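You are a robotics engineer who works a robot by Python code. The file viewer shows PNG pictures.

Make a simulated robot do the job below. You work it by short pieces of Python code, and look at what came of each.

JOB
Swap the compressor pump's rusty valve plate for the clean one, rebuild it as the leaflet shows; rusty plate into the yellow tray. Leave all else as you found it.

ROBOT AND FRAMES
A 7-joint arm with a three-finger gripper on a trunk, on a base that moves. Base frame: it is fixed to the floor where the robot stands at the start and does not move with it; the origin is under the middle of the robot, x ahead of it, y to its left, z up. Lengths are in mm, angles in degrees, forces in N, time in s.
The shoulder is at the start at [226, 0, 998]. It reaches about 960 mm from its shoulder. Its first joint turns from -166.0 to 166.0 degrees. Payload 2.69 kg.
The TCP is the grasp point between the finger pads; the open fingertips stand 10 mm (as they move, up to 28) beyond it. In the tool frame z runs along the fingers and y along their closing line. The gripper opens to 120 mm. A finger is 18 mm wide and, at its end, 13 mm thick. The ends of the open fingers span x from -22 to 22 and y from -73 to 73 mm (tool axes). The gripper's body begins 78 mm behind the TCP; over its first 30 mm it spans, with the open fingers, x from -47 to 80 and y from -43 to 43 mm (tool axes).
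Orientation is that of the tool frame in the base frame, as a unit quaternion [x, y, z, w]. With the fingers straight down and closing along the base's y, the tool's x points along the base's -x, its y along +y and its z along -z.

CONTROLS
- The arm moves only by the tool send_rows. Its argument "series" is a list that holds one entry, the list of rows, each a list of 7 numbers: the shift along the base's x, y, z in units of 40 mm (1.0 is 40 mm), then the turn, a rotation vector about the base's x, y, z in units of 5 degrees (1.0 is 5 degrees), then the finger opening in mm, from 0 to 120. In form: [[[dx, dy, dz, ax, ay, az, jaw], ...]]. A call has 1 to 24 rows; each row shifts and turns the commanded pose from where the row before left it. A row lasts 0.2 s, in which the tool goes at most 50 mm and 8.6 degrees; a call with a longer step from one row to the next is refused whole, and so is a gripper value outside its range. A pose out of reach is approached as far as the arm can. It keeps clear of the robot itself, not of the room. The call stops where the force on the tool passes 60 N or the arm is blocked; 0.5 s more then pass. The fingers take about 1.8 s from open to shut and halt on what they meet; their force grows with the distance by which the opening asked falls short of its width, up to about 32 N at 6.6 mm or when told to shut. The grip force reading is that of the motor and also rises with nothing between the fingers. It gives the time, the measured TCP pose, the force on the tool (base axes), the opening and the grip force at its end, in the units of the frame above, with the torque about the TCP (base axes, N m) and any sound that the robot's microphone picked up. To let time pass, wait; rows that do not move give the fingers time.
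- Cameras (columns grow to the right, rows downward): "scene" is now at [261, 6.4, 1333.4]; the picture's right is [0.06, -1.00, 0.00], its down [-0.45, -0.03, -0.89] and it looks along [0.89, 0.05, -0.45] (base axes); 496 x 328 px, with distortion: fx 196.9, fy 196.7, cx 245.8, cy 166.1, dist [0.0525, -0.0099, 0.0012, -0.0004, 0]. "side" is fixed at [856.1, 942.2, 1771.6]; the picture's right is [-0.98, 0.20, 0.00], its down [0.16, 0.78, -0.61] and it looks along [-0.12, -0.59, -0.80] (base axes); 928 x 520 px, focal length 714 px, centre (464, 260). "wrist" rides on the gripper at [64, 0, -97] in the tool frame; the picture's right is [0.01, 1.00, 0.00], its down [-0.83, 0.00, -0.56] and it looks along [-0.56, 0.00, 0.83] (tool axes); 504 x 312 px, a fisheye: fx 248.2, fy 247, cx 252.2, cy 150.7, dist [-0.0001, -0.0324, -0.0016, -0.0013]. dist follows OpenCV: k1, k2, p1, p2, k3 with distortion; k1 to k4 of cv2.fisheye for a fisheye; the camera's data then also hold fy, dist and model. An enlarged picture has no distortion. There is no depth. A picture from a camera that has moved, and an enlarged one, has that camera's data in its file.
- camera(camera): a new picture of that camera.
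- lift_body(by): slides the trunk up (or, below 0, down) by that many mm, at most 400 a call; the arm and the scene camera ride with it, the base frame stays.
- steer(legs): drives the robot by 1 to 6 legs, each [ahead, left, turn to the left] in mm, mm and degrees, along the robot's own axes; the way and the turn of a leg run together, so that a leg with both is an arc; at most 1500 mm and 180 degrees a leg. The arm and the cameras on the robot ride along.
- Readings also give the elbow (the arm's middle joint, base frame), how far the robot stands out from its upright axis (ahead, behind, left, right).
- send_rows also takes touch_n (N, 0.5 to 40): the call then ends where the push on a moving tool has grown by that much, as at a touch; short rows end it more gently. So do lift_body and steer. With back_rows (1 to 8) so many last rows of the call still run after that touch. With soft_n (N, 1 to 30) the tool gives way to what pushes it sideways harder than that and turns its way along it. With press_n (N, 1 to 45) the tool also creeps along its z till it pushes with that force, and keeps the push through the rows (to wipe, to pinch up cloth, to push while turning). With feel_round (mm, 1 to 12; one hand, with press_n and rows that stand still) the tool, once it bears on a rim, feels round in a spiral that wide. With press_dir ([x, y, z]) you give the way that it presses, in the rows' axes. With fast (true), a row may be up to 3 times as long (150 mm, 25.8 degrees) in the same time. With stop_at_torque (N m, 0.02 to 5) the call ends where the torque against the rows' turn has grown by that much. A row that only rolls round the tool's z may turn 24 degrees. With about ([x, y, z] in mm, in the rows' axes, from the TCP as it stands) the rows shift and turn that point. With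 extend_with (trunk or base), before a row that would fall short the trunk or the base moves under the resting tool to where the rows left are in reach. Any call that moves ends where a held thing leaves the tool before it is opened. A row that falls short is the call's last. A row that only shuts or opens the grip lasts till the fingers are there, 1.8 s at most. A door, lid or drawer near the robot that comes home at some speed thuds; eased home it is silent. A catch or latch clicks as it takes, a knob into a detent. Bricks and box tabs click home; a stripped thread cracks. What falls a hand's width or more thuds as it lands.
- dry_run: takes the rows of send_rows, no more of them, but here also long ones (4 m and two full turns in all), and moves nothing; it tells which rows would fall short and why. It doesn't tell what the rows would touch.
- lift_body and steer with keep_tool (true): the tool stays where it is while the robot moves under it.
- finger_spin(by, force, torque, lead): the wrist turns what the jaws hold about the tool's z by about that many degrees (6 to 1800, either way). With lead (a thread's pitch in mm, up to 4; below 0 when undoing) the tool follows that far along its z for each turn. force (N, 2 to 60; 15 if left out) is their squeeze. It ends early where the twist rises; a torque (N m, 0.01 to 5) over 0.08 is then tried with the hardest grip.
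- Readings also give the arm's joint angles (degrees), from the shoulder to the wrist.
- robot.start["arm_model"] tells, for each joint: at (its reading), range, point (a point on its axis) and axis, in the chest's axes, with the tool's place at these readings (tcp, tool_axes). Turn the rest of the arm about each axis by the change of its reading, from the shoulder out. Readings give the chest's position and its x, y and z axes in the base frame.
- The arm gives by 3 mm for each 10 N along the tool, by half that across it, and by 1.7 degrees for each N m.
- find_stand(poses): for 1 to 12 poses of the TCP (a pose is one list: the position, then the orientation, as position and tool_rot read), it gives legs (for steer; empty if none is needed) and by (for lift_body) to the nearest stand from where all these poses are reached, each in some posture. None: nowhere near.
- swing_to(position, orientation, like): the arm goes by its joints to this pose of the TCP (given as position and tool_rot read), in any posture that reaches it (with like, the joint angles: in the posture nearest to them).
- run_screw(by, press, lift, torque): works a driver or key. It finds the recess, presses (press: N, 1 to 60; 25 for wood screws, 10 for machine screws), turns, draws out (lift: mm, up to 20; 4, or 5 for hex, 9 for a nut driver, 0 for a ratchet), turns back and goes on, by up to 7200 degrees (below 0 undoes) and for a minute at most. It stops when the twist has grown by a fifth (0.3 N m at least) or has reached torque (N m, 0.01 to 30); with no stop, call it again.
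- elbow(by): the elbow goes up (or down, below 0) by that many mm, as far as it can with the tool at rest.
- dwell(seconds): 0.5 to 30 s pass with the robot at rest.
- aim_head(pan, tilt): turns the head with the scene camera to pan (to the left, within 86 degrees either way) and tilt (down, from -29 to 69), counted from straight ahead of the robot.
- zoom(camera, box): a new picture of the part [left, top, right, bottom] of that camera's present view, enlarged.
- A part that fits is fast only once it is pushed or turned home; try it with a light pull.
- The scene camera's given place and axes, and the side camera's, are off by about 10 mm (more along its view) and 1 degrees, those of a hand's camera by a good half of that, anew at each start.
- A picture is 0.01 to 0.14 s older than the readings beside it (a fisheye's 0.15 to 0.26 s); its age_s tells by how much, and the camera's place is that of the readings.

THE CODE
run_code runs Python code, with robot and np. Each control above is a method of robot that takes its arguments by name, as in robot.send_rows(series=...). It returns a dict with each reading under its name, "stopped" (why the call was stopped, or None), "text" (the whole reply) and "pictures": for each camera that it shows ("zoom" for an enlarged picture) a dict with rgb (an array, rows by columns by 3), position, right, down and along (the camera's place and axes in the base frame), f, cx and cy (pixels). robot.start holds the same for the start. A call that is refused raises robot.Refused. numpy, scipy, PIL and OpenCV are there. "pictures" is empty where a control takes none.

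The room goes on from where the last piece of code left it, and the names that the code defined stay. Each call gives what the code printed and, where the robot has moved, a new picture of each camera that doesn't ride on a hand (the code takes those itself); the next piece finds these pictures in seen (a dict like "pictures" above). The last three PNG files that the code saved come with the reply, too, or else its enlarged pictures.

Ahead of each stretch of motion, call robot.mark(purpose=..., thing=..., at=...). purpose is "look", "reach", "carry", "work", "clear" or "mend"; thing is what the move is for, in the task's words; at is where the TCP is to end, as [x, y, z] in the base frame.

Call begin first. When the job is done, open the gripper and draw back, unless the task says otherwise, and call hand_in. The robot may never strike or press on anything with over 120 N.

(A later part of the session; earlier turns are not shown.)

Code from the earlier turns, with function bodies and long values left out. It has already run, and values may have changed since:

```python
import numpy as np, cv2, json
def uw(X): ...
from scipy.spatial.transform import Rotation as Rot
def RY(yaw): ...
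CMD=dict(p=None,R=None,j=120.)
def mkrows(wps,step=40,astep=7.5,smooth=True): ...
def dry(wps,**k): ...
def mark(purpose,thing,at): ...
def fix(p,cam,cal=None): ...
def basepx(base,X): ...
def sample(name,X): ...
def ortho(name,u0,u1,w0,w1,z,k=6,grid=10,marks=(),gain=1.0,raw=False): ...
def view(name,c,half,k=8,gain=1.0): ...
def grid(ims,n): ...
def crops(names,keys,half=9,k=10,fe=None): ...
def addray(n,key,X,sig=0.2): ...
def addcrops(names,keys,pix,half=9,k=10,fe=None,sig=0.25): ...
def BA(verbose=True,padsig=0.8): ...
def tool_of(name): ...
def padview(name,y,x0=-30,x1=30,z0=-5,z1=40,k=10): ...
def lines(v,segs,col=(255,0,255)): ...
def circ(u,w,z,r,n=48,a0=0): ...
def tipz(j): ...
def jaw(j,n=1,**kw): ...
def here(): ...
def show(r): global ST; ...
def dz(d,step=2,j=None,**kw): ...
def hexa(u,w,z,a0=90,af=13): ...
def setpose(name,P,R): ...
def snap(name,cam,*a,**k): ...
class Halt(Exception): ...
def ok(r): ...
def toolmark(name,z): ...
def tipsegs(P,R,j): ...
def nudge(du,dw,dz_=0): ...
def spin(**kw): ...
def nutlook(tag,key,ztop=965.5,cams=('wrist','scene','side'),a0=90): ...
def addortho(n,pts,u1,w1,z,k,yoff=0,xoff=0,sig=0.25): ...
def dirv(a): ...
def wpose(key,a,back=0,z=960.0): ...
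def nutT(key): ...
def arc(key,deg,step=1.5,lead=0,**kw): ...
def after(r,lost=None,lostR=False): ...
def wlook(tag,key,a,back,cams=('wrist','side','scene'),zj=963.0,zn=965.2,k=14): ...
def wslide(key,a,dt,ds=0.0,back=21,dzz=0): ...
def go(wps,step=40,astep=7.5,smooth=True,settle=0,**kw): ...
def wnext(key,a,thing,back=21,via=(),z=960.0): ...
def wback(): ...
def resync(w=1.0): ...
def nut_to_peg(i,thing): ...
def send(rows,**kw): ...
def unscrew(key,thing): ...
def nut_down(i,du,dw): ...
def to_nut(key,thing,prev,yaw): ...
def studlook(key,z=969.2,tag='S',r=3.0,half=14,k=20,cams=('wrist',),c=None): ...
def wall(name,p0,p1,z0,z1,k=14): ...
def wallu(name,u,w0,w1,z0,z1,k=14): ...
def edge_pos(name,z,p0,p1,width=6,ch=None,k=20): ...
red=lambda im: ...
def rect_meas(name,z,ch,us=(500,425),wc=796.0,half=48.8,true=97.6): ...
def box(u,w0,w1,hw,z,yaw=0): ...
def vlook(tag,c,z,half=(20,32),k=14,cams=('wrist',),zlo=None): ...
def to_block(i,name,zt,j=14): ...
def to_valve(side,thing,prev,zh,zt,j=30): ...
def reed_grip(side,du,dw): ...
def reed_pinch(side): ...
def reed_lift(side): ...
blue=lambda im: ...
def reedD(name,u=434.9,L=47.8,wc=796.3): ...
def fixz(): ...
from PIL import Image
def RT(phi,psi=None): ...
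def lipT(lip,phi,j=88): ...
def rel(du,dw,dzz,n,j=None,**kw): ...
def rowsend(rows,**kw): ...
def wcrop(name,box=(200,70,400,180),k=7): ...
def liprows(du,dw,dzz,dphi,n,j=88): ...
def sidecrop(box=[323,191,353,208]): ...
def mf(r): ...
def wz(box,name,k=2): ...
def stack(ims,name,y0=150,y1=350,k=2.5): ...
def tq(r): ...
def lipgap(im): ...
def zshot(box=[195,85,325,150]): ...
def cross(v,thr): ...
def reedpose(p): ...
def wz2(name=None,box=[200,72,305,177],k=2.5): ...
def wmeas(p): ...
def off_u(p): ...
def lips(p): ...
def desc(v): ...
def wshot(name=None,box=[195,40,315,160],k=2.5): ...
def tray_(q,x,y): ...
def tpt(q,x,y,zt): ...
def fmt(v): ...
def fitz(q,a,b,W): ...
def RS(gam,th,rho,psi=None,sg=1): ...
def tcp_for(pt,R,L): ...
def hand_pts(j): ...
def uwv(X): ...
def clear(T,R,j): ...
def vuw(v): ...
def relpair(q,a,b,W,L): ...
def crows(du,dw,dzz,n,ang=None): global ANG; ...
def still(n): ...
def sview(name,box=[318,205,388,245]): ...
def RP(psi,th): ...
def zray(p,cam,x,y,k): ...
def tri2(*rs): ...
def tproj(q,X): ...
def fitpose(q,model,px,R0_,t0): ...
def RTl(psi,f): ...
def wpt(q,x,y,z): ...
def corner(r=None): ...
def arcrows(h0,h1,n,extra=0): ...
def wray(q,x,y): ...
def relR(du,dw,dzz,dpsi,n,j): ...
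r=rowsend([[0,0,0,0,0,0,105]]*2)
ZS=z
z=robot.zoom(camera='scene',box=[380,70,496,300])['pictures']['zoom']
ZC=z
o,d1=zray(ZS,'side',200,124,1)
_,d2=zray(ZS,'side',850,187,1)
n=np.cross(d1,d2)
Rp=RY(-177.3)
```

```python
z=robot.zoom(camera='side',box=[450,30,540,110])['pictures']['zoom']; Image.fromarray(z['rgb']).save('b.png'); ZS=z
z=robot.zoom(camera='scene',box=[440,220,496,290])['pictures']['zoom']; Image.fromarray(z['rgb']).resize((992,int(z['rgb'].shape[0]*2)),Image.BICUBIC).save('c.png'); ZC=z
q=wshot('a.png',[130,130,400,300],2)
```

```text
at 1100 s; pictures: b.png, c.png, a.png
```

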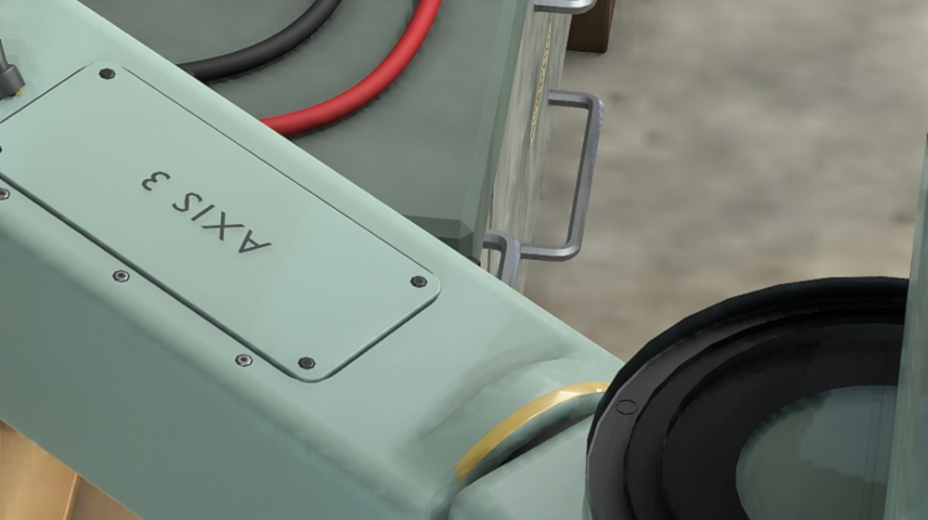

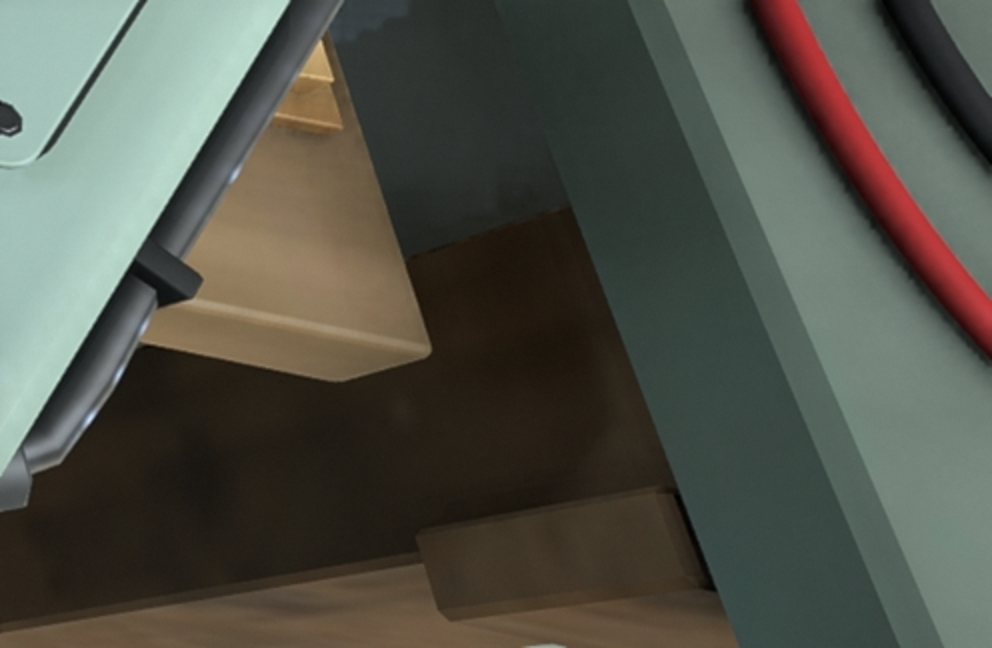

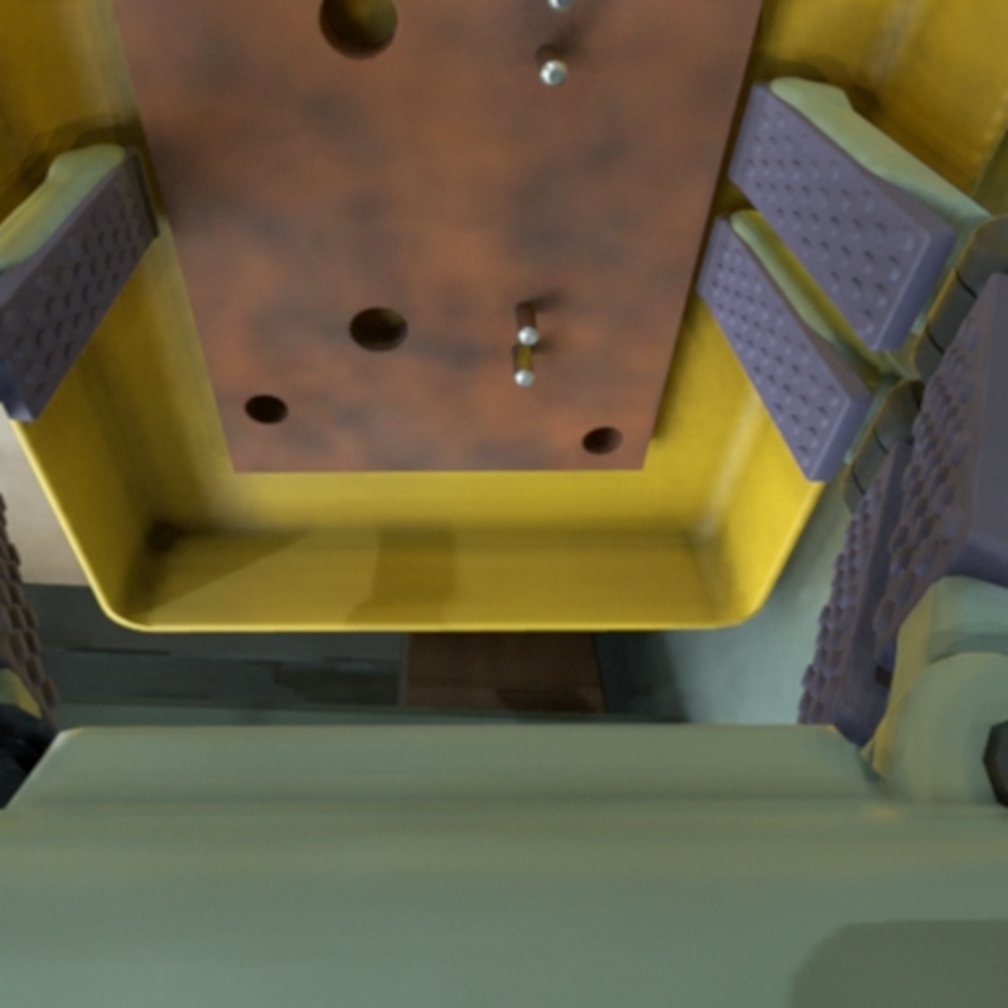

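```python
for a,b,s in (((630,0),(895,645),(458,238)),((667,0),(945,645),(459,219))):
    o,d1=zray(ZC,'scene',*a,2); _,d2=zray(ZC,'scene',*b,2); n=np.cross(d1,d2)
    oc,dc=zray(ZS,'side',*s,1); t=((o-oc)@n)/(dc@n); X=uw(oc+dc*t); print(X)
    for d in (d1,d2): print('   ',uw(o+d*(X[2]-o[2])/d[2]))
o,d=zray(ZC,'scene',430,350,2); print('table corner',uw(o+d*(800-o[2])/d[2]))
```

```text
[-24.8 612.7 855.5]
    [-26.8 742.2 855.5]
    [-24.8 613.5 855.5]
[-32.9 613.3 856.5]
    [-33.9 743.2 856.5]
    [-33.  615.1 856.5]
table corner [ -3.6 673.6 800. ]
at 1100 s; pictures: none, as the robot has not moved
```

```python
Rg=RY(-177.3)*Rot.from_rotvec([-7.3,0,0],degrees=True)
CMD['R']=RY(-85.5); CMD['j']=105
wps=[((144,1131,868),RY(-85.5),105,16),((138,1085,915),RY(-97),105,35),((78,870,945),RY(-165)*Rot.from_rotvec([-5,0,0],degrees=True),105,35),((58,829,915),Rg,105,25),((54,828.6,893),Rg,105,14)]
dry(wps,astep=8)
mark('reach','clean valve plate',(45.8,829,831))
r=go(wps,astep=8,settle=3)
q=wshot('a.png',[110,0,400,290],2)
print(uw(q['tp']))
sview('b.png',[320,30,470,150])
```

```text
21 every row is in reach
t1104.6 read [56.6, 827.3, 891.6] F [-0.3, 0.5, 1.1] T [-0.06, 0.0, 0.01] g 104.5 0.0 J [97, 108, -82, 112, -78, 92, 13]
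    mean force: [0.13, -0.25, -0.14]
    est [55.58, 827.56, 892.54] rot [-11.28, 0.23, -177.08] resid [1.9, -1.3, -0.6] [0.02, 0.01, -0.19]
[ 55.2 827.4 893.3]
at 1105 s; pictures: scene, side, a.png, b.png
```

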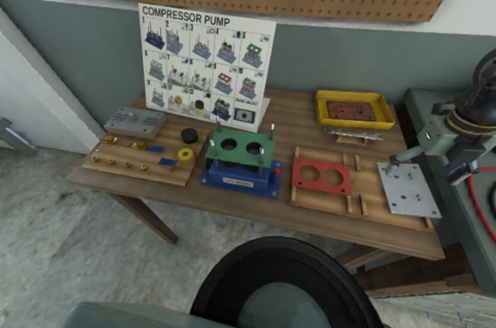

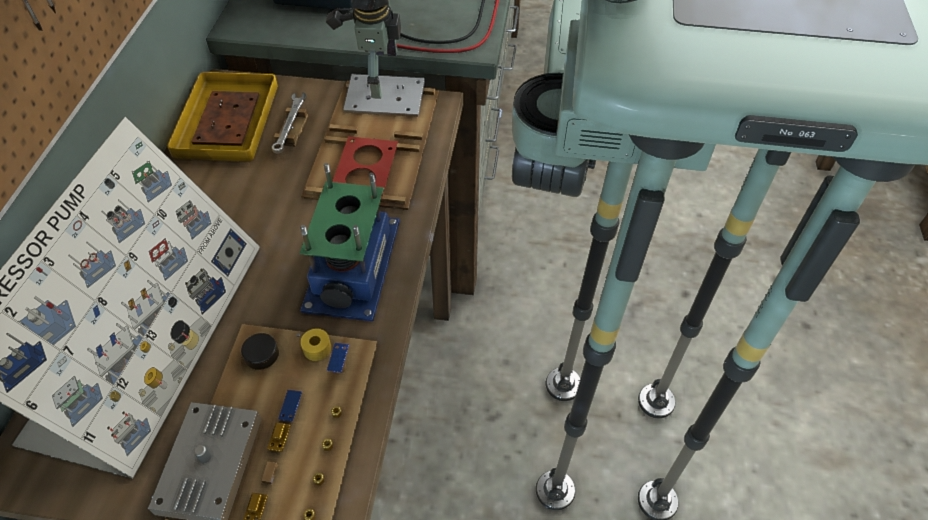

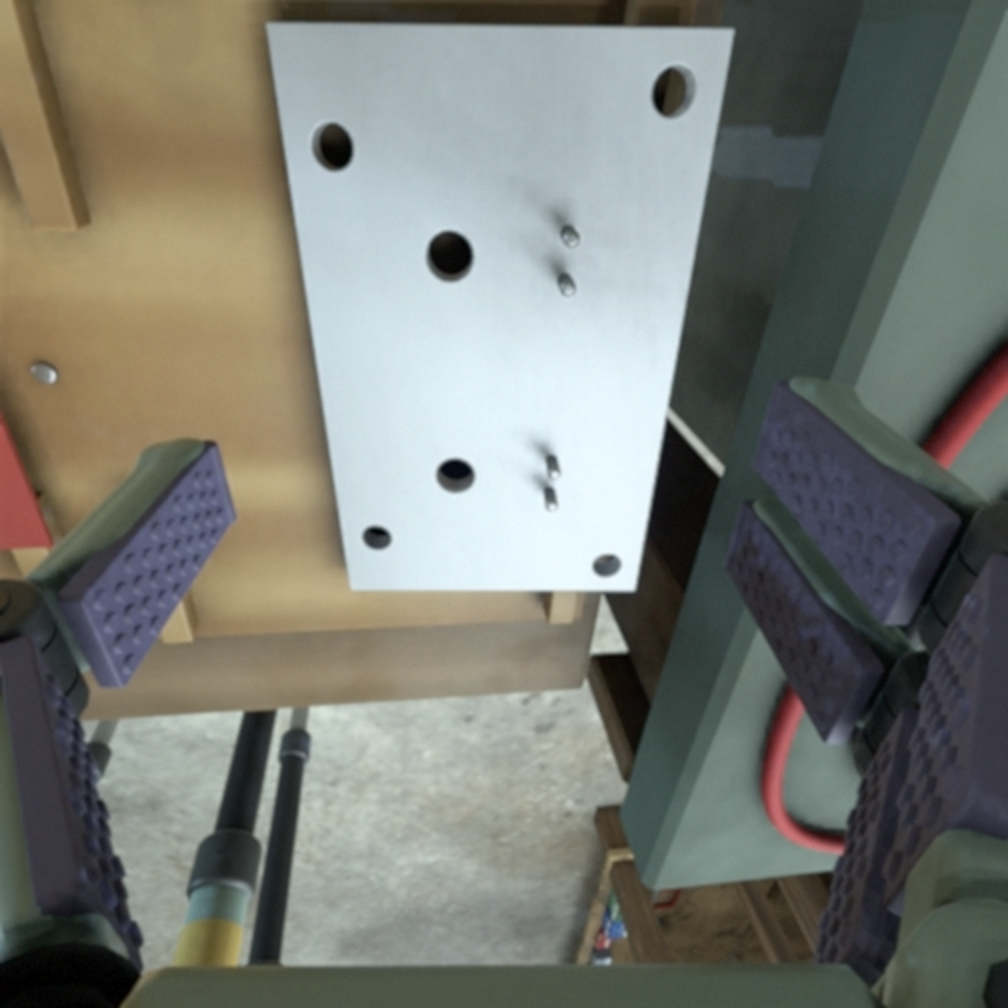

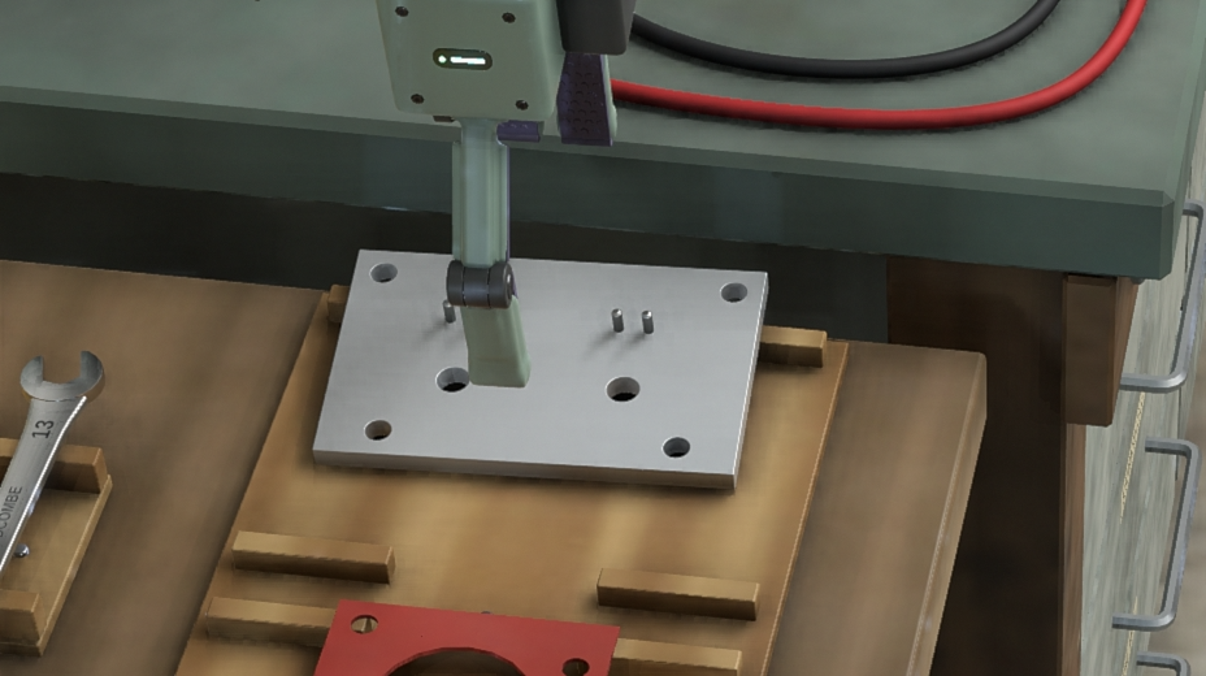

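```python
PM=np.array([[76.1,-49.2,0],[76.1,49.2,0],[-76.1,-49.2,0],[-76.1,49.2,0],[54.4,-38.1,0],[65.2,38.1,0],[-54.4,-38.1,0],[-65.2,38.1,0],[31,-12,0],[-31,-12,0]])
px=[(266,23),(734,28),(351,590),(637,591),(333,146),(674,91),(377,537),(606,565),(450,256),(455,475)]
Rf,tf,e=fitpose(q,PM,px,Rot.identity(),[0,0,76]); print(Rf.as_rotvec(degrees=True),tf,e)
print((tproj(q,Rf.apply(PM)+tf)-np.array(px)).round(1).T)
Rw=q['tR']*Rf; Cw=uw(q['tp']+q['tR'].apply(tf)); print('centre',Cw,'down normal',fmt(vuw(Rw.apply([0,0,1]))),'x',fmt(vuw(Rw.apply([1,0,0]))))
print('corners',[fmt(uw(q['tp']+q['tR'].apply(tf+Rf.apply(p)))) for p in PM[:4]])
print('bench chamfer',wpt(q,975,0,855.5),wpt(q,838,370,855.5),wpt(q,645,880,855.5))
```

```text
[-0.4 -0.4 -0.1] [ 0.4  2.7 74.2] 1.3658101588459886
[[ 0.3  0.7 -0.4 -1.4 -0.  -0.8 -0.   1.1 -0.1  0.5]
 [ 0.5 -0.1 -0.4 -0.3 -0.5 -0.3  0.8  0.3  0.2 -0.2]]
centre [ 43.2 828.2 820.1] down normal [-0.13, -0.00, -0.99] x [0.04, 1.00, -0.01]
corners ['[95.17, 902.12, 812.87]', '[-2.25, 906.42, 826.02]', '[88.62, 750.06, 814.09]', '[-8.80, 754.37, 827.24]']
bench chamfer [-32.1 909.8 855.5] [-32.1 842.9 855.5] [-30.4 612.2 855.5]
at 1105 s; pictures: none, as the robot has not moved
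```

```python
def trows(dt,n,j,R=None,rv=(0,0,0)):
    R=CMD['R'] if R is None else R
    d=R.apply(dt); w=R.apply(rv); return [list(d/40/n)+list(w/5/n)+[j]]*n
def hold(n,j=None): return [[0,0,0,0,0,0,CMD['j'] if j is None else j]]*n
r=rowsend(trows([0.4,2.7,22],2,105,rv=(-0.4,-0.4,-0.1))+trows([0,0,22],2,105)+trows([0,0,9],2,105)+hold(3,105))
CMD['R']=Rg*Rot.from_rotvec([-0.4,-0.4,-0.1],degrees=True)
q=wshot('a.png',[90,0,420,310],2)
print(uw(q['tp']))
sview('b.png',[340,50,440,130])
```

```text
t 1106.5 [ 45.8 827.9 839.9] F(u,w,z) [-0.4 -0.4  0.1] T [-0.06, -0.01, 0.02] g 104.5 0.1 None
[ 44.8 827.6 840.9]
at 1107 s; pictures: scene, side, a.png, b.png
```

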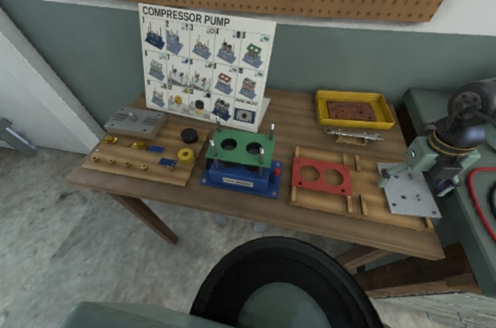

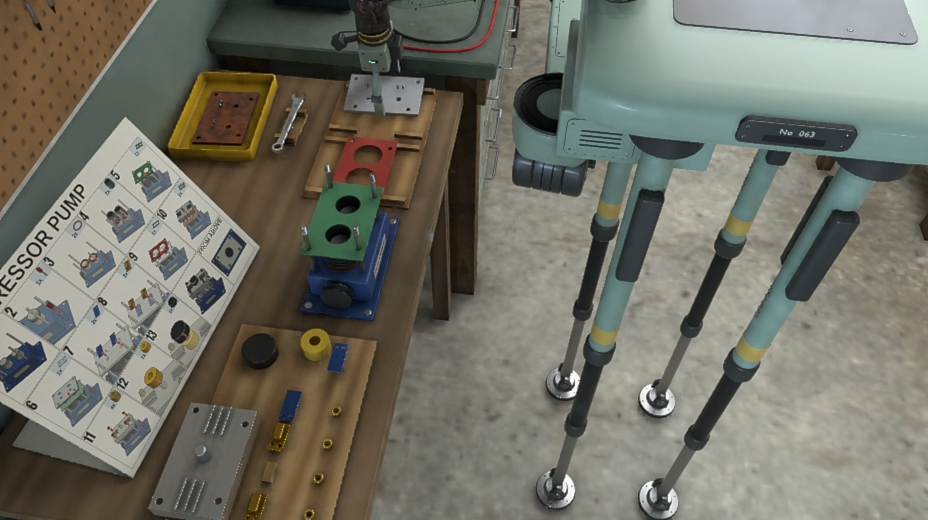

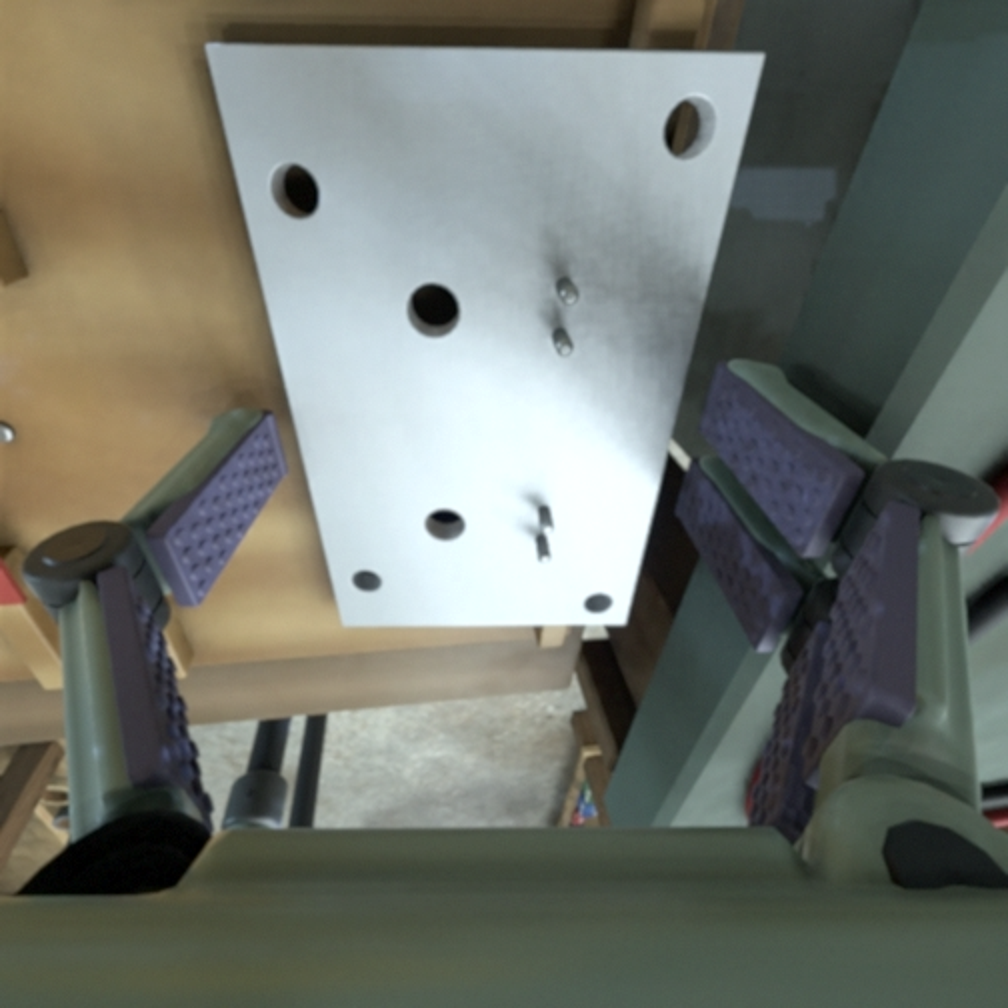

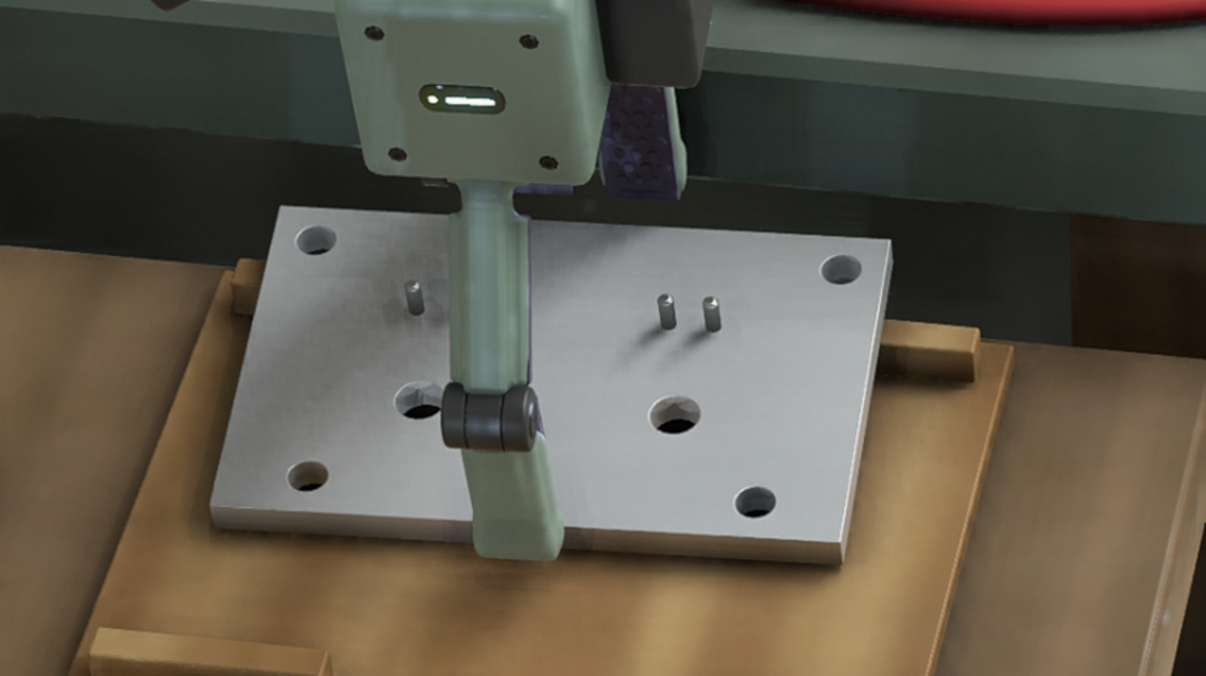

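```python
px=[(205,43),(765,53),(342,626),(627,625),(295,191),(690,126),(367,580),(598,603),(433,310),(445,524)]
Rf,tf,e=fitpose(q,PM,px,Rot.identity(),[0,0,22]); print(Rf.as_rotvec(degrees=True),tf,e)
print((tproj(q,Rf.apply(PM)+tf)-np.array(px)).round(1).T)
```

```text
[0.3 0.  0. ] [ 0.3 -0.6 21.5] 1.6371240733171248
[[-0.   0.8  0.4 -1.3  0.5 -0.9 -0.5  0.1  0.4 -0.2]
 [ 1.3 -1.1  0.1 -0.6 -1.6  0.8  1.   0.   0.3  0.1]]
at 1107 s; pictures: none, as the robot has not moved
```

```python
r=rowsend(trows([0.3,-0.6,7.4],4,105),touch_n=4)
r=rowsend(hold(3,0)); print(mf(r))
q=wshot('a.png',[90,0,420,310],2)
sview('b.png',[355,85,415,130])
```

```text
t 1107.6 [ 45.4 828.4 832.2] F(u,w,z) [ 0.5 -0.7  0.5] T [0.02, 0.04, -0.02] g 104.5 0.0 None
t 1109.0 [ 47.1 828.8 832.6] F(u,w,z) [3.8 0.1 2.3] T [-0.06, 0.01, 0.06] g 98.0 31.4 None
[ 1.9 -0.6  1.6]
at 1109 s; pictures: scene, side, a.png, b.png
```

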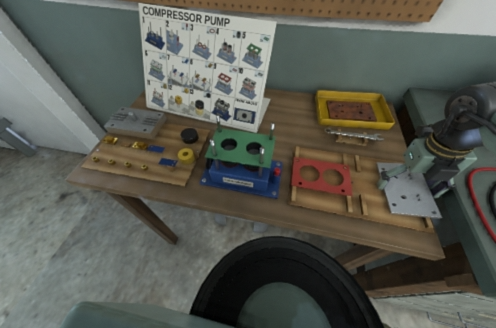

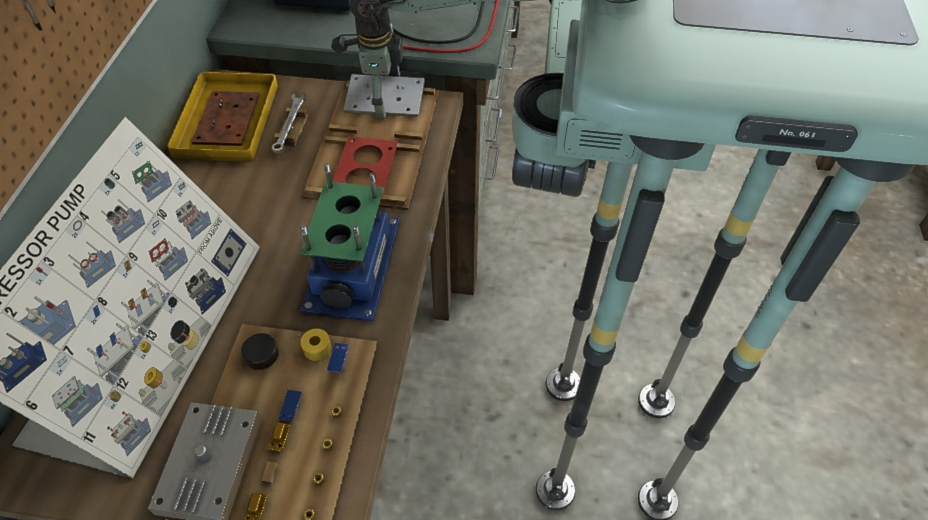

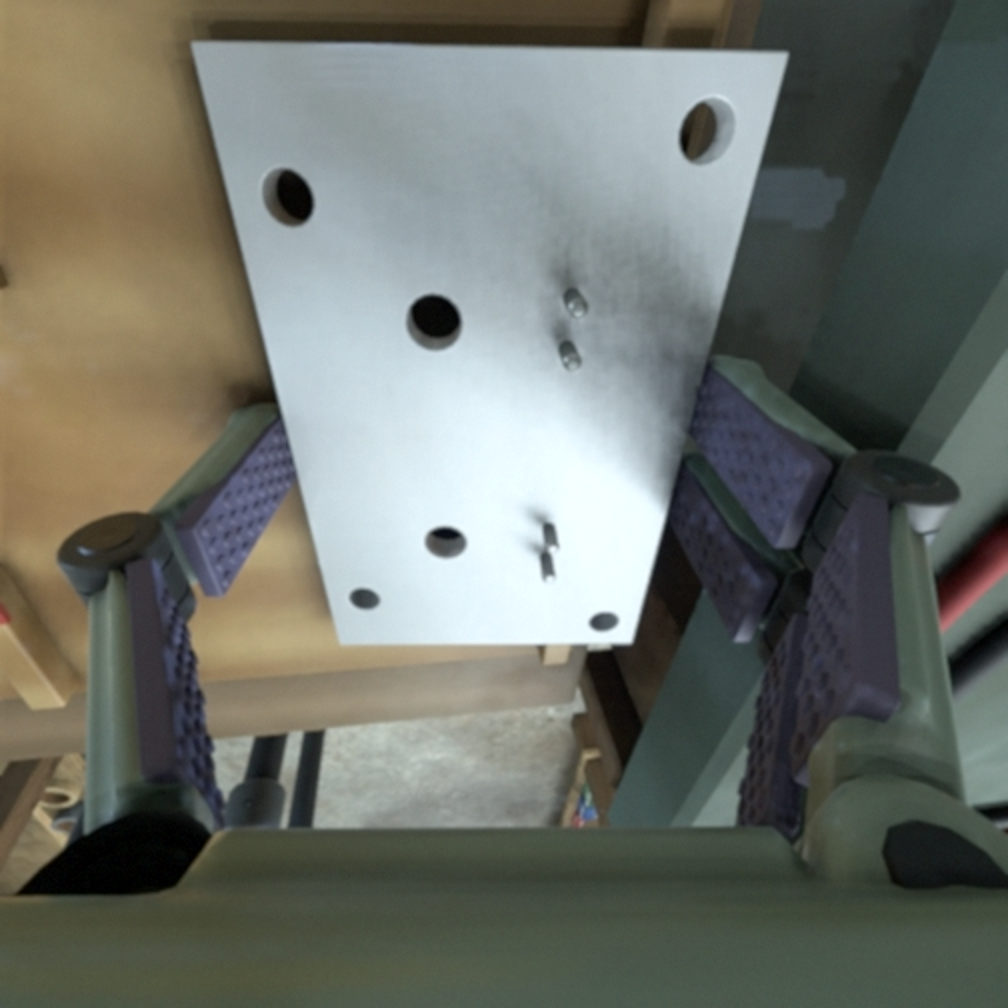

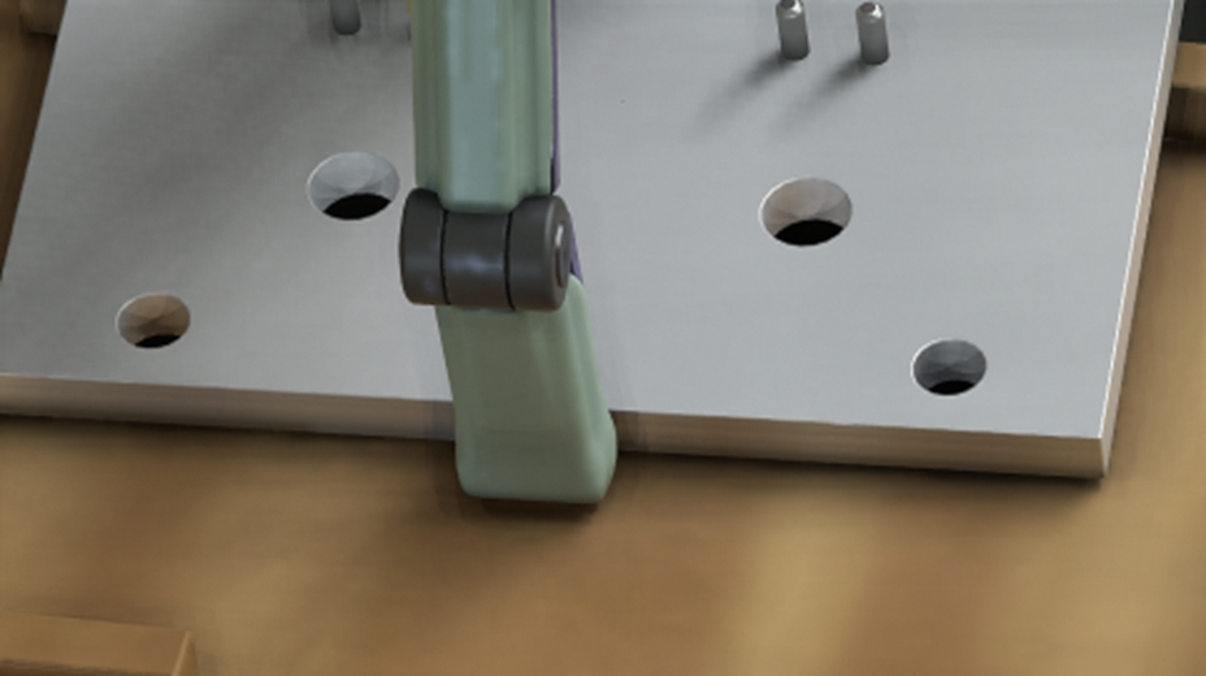

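```python
px=[(191,41),(788,52),(339,644),(634,643),(288,197),(707,130),(365,599),(604,621),(434,322),(446,542)]
Rf,tf,e=fitpose(q,PM,px,Rot.identity(),[0,0,14]); print(Rf.as_rotvec(degrees=True),tf,e)
mark('carry','clean valve plate',(464.8,797.3,939))
r=rowsend(rel(1.5,0,6,2,0)+rel(3,0,12,2,0)+hold(3,0)); print(mf(r))
q=wshot('a.png',[90,0,420,310],2)
```

```text
[ 0.4 -0.   0.1] [-0.3  0.1 14.4] 1.6503152316868182
t 1111.3 [ 50.8 828.5 850. ] F(u,w,z) [ 0.5  0.5 -0.3] T [0.0, -0.02, 0.0] g 18.1 1.8 stopped in row 7: the held thing left the tool; the commanded pose is now the measured one
[-0.1  0.   0.3]
at 1112 s; pictures: scene, side, a.png
```

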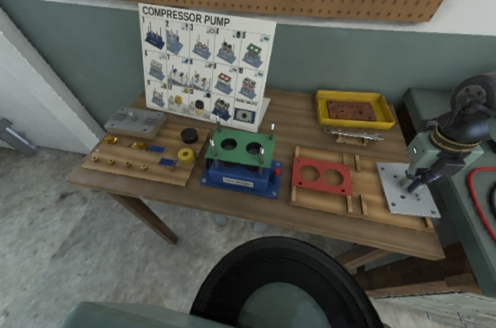

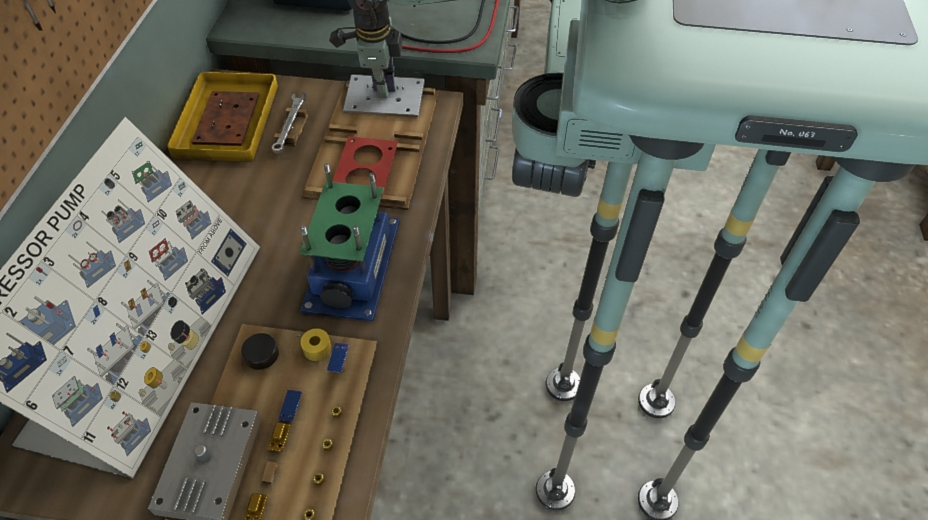

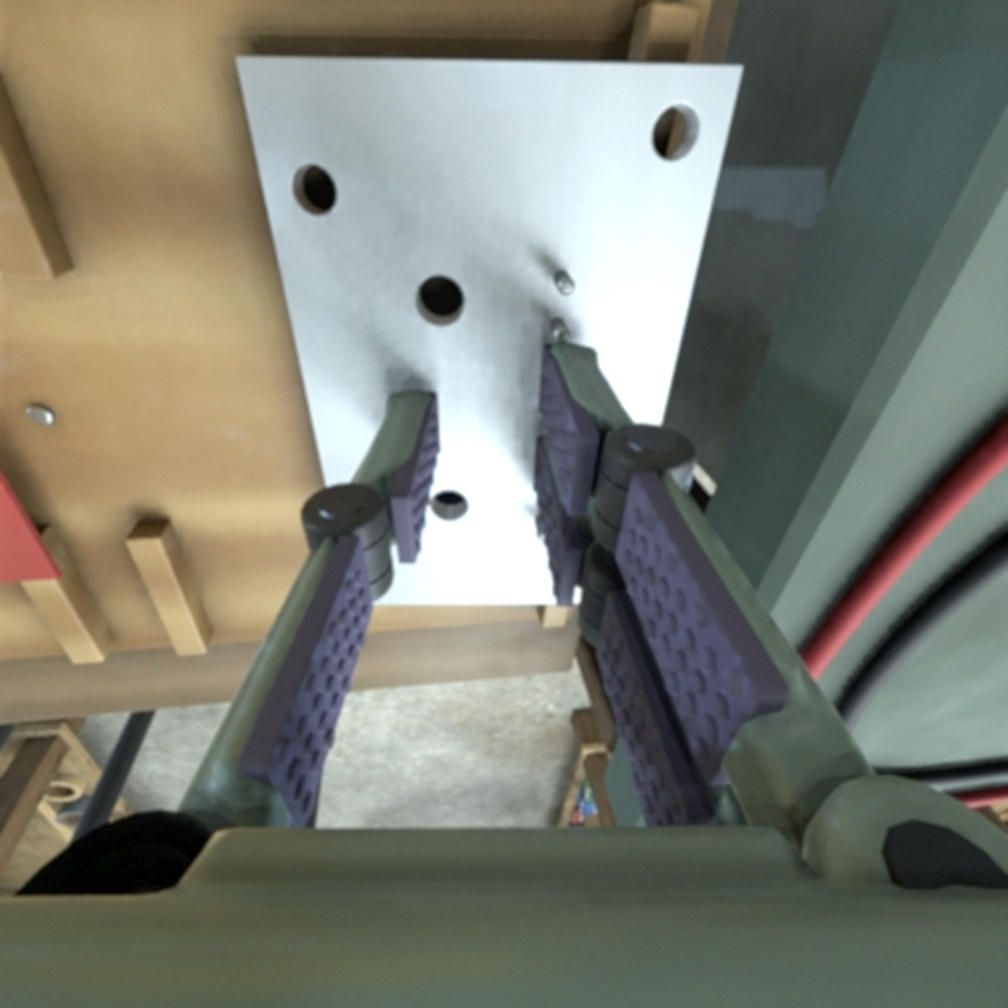

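```python
print(r['text'][-120:])
px=[(236,57),(743,66),(315,189),(676,132),(440,300),(450,505)]
Rf,tf,e=fitpose(q,PM[[0,1,4,5,8,9]],px,Rot.identity(),[0,0,32]); print('now',Rf.as_rotvec(degrees=True),tf,e)
qn=q
q1=wshot(None,[60,0,440,312],2)
px=[(283,140),(744,140),(404,603),(629,600),(360,258),(679,202),(421,568),(605,584),(472,352),(483,522)]
Rf,tf,e=fitpose(q1,PM,px,Rot.identity(),[0,0,14]); print('rusty 2 (held)',Rf.as_rotvec(degrees=True),tf,e)
PP=np.array([[36.4,17,-10],[25.4,17,-10],[-25.4,17,-10],[-36.4,17,-10],[31,-12,0],[-31,-12,0]])
q2=wshot(None,[170,40,340,210],2)
px=[(715,194),(702,341),(654,836),(647,916),(330,235),(370,822)]
Rf,tf,e=fitpose(q2,PP,px,Rot.identity(),[0,0,14]); print('rusty 2 by pins',Rf.as_rotvec(degrees=True),tf,e)
q3=wshot(None,[110,10,400,300],2)
px=[(601,254),(594,323),(571,561),(567,600),(418,273),(436,554)]
Rf,tf,e=fitpose(q3,PP,px,Rot.identity(),[0,0,14]); print('rusty 1 by pins',Rf.as_rotvec(degrees=True),tf,e)
q4=wshot(None,[90,0,420,310],2)
px=[(579,310),(573,363),(552,548),(549,578),(434,322),(446,542)]
Rf,tf,e=fitpose(q4,PP,px,Rot.identity(),[0,0,14]); print('clean by pins',Rf.as_rotvec(degrees=True),tf,e)
print(robot.dwell.__doc__ if hasattr(robot.dwell,'__doc__') else '')
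sview('b.png',[340,60,440,130])
```

```text
head pan, tilt: [13.9, 55.1]
stopped in row 7: the held thing left the tool; the commanded pose is now the measured one
now [ 0.7 -0.1  0.1] [-0.3  0.3 31.9] 0.9428092218346364
rusty 2 (held) [ 0.  -0.4 -0.6] [ 1.  -0.1 13.5] 1.579663949526946
rusty 2 by pins [ 1.7 -0.4 -0.5] [ 1.  -0.4 13.8] 1.17578424563726
rusty 1 by pins [ 1.2 -0.9 -0.3] [ 0.7 -0.  15.1] 1.007654908739255
clean by pins [ 1.8 -0.4  0.2] [-0.6 -0.  15.3] 1.031211906979081
None
at 1112 s; pictures: b.png
```

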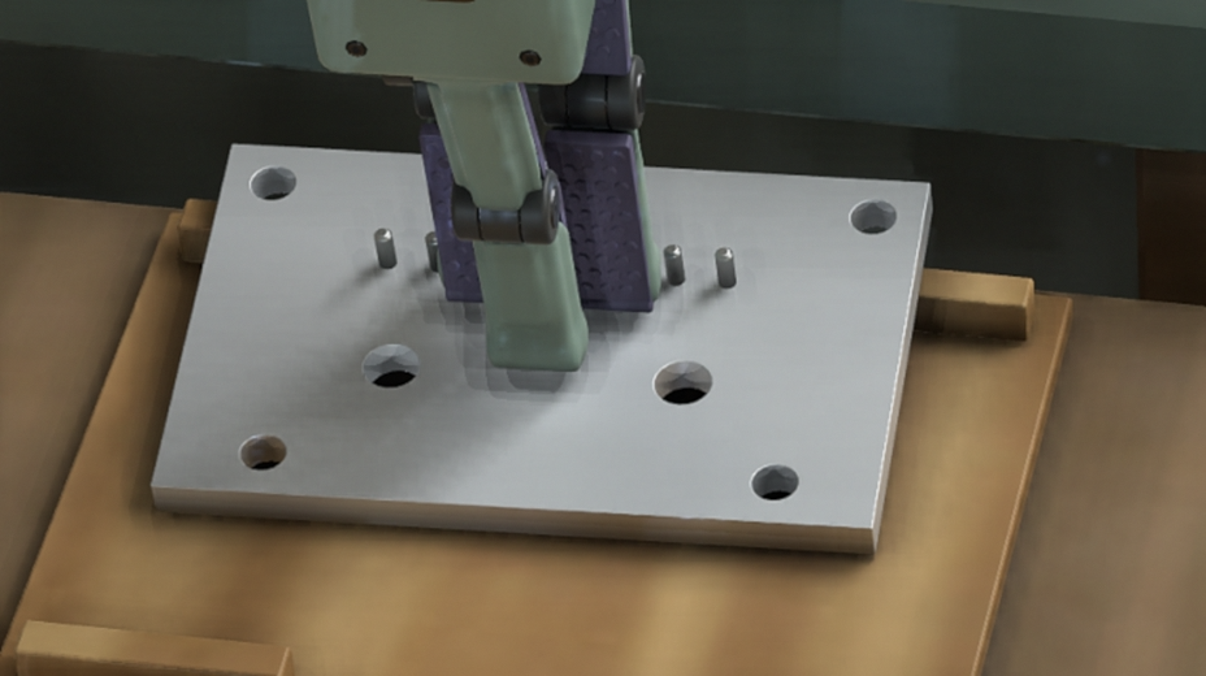

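```python
q=qn
px=[(236,57),(743,66),(315,189),(676,132),(440,300),(450,505)]
Rf,tf,e=fitpose(q,PM[[0,1,4,5,8,9]],px,Rot.identity(),[0,0,32])
Rc=CMD['R']
E=tf+Rf.apply([0,-49.2,0]); H=tf+Rf.apply([0,49.2,8])
dR=Rot.from_rotvec([Rf.as_rotvec(degrees=True)[0]+3.3,0,0],degrees=True)
En,Hn=dR.inv().apply(E),dR.inv().apply(H)
tn=np.array([En[0],(En[1]+Hn[1])/2,En[2]-13.3]); dt=dR.apply(tn); print(dR.as_rotvec(degrees=True),dt,Hn-tn,En-tn)
Rn=Rc*dR; print('tool z',fmt(vuw(Rn.apply([0,0,1]))))
mark('mend','clean valve plate',tuple(uw(CMD['p']+Rc.apply(dt))))
rv=dR.as_rotvec(degrees=True)
up=np.array([0,0,-8.]); 
rows=trows(up,2,40,R=Rc)+trows([0,0,0],1,104.5,R=Rc,rv=(0,0,0))
pre=dt-dR.apply([0,0,9])
rows=trows(up,2,104.5,R=Rc)+trows([0,0,0],4,104.5,R=Rc,rv=rv)+trows(pre-up,3,104.5,R=Rc)+hold(3,104.5)
r=rowsend(rows); CMD['R']=Rn
q=wshot('a.png',[90,0,420,310],2)
sview('b.png',[340,60,440,130])
```

```text
[4. 0. 0.] [-0.2  1.2 21.5] [-0.3 49.3 15.6] [  0.  -49.3  13.3]
tool z [-0.07, -0.00, -1.00]
t 1114.0 [ 46.4 829.7 836.4] F(u,w,z) [ 0.2 -0.6 -0.3] T [0.03, -0.03, 0.03] g 104.6 0.0 None
at 1114 s; pictures: scene, side, a.png, b.png
```

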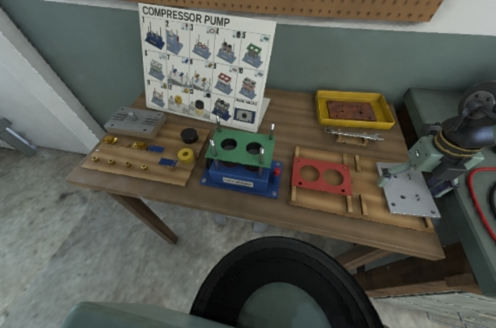

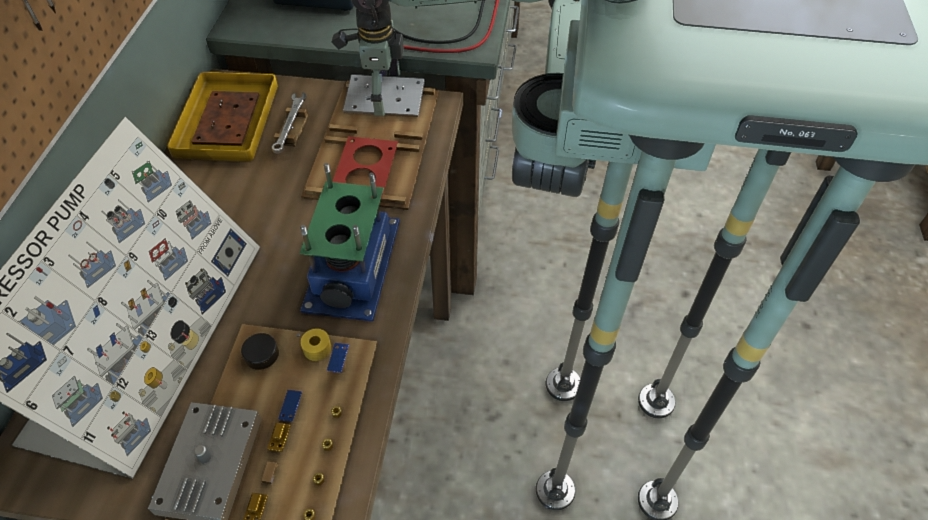

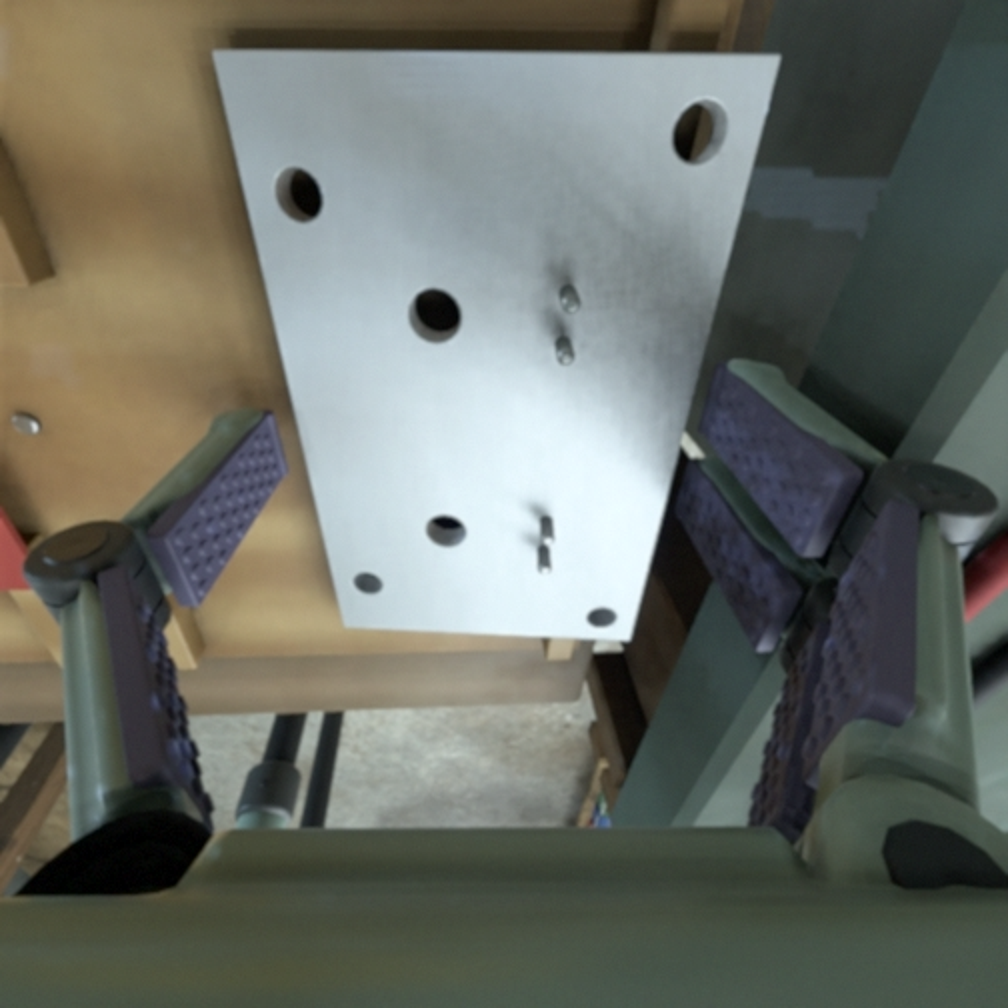

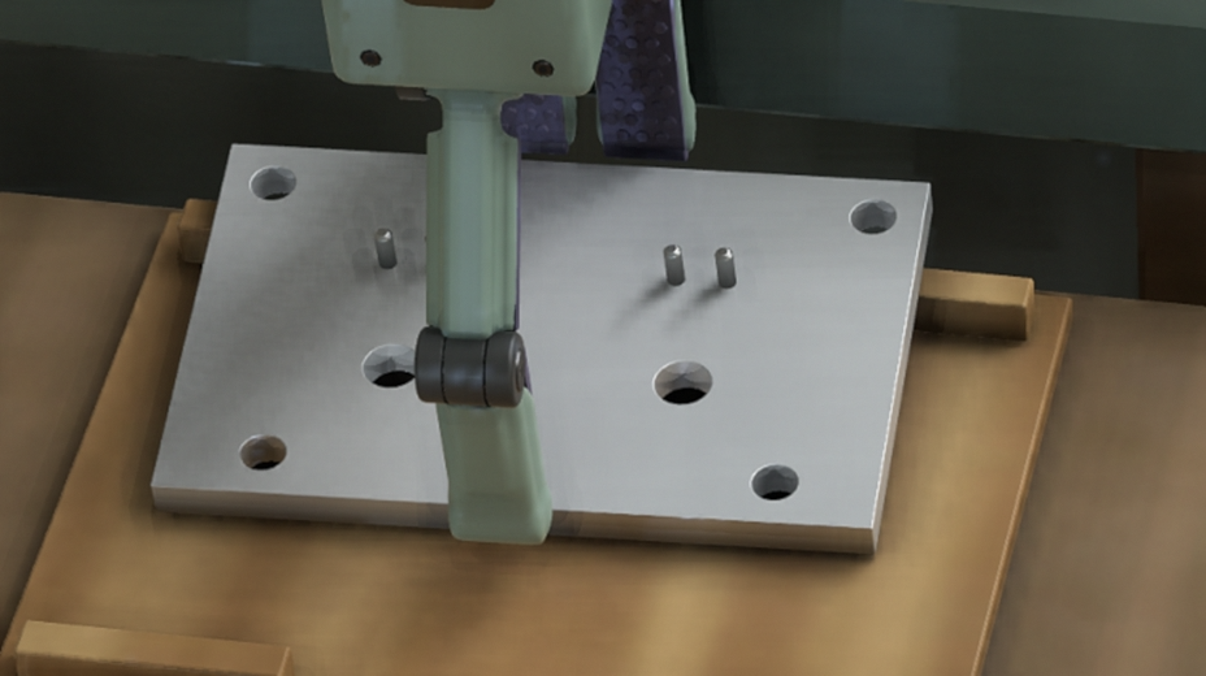

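```python
px=[(213,49),(780,55),(343,627),(631,640),(299,194),(699,131),(368,583),(601,617),(435,315),(446,530)]
Rf,tf,e=fitpose(q,PM,px,Rot.identity(),[0,0,20]); print(Rf.as_rotvec(degrees=True),tf,e)
E=tf+Rf.apply([0,-49.2,0]); H=tf+Rf.apply([0,49.2,8]); print(E,H)
r=rowsend(trows([tf[0],(E[1]+H[1])/2,6],3,104.5)+trows([0,0,8],8,104.5),touch_n=3)
r=rowsend(hold(3,104.5)); print(mf(r))
q=wshot('a.png',[90,0,420,310],2)
sview('b.png',[360,95,400,125])
```

```text
[-3.2 -0.4  0.2] [-0.4 -0.2 19.1] 1.2225445723651092
[ -0.3 -49.3  21.8] [-0.6 49.4 24.3]
t 1116.8 [ 46.6 828.6 826.2] F(u,w,z) [-0.4  0.7  1.5] T [0.05, -0.04, 0.01] g 104.6 0.3 stopped in row 11: the force on the tool changed by as much as was asked; the commanded pose now lies on the row's line, as far along as the tool got
t 1117.4 [ 46.6 828.6 826.3] F(u,w,z) [0.9 0.2 0. ] T [0.02, -0.02, -0.05] g 104.6 0.5 None
[0.2 0.1 0.6]
at 1117 s; pictures: scene, side, a.png, b.png
```

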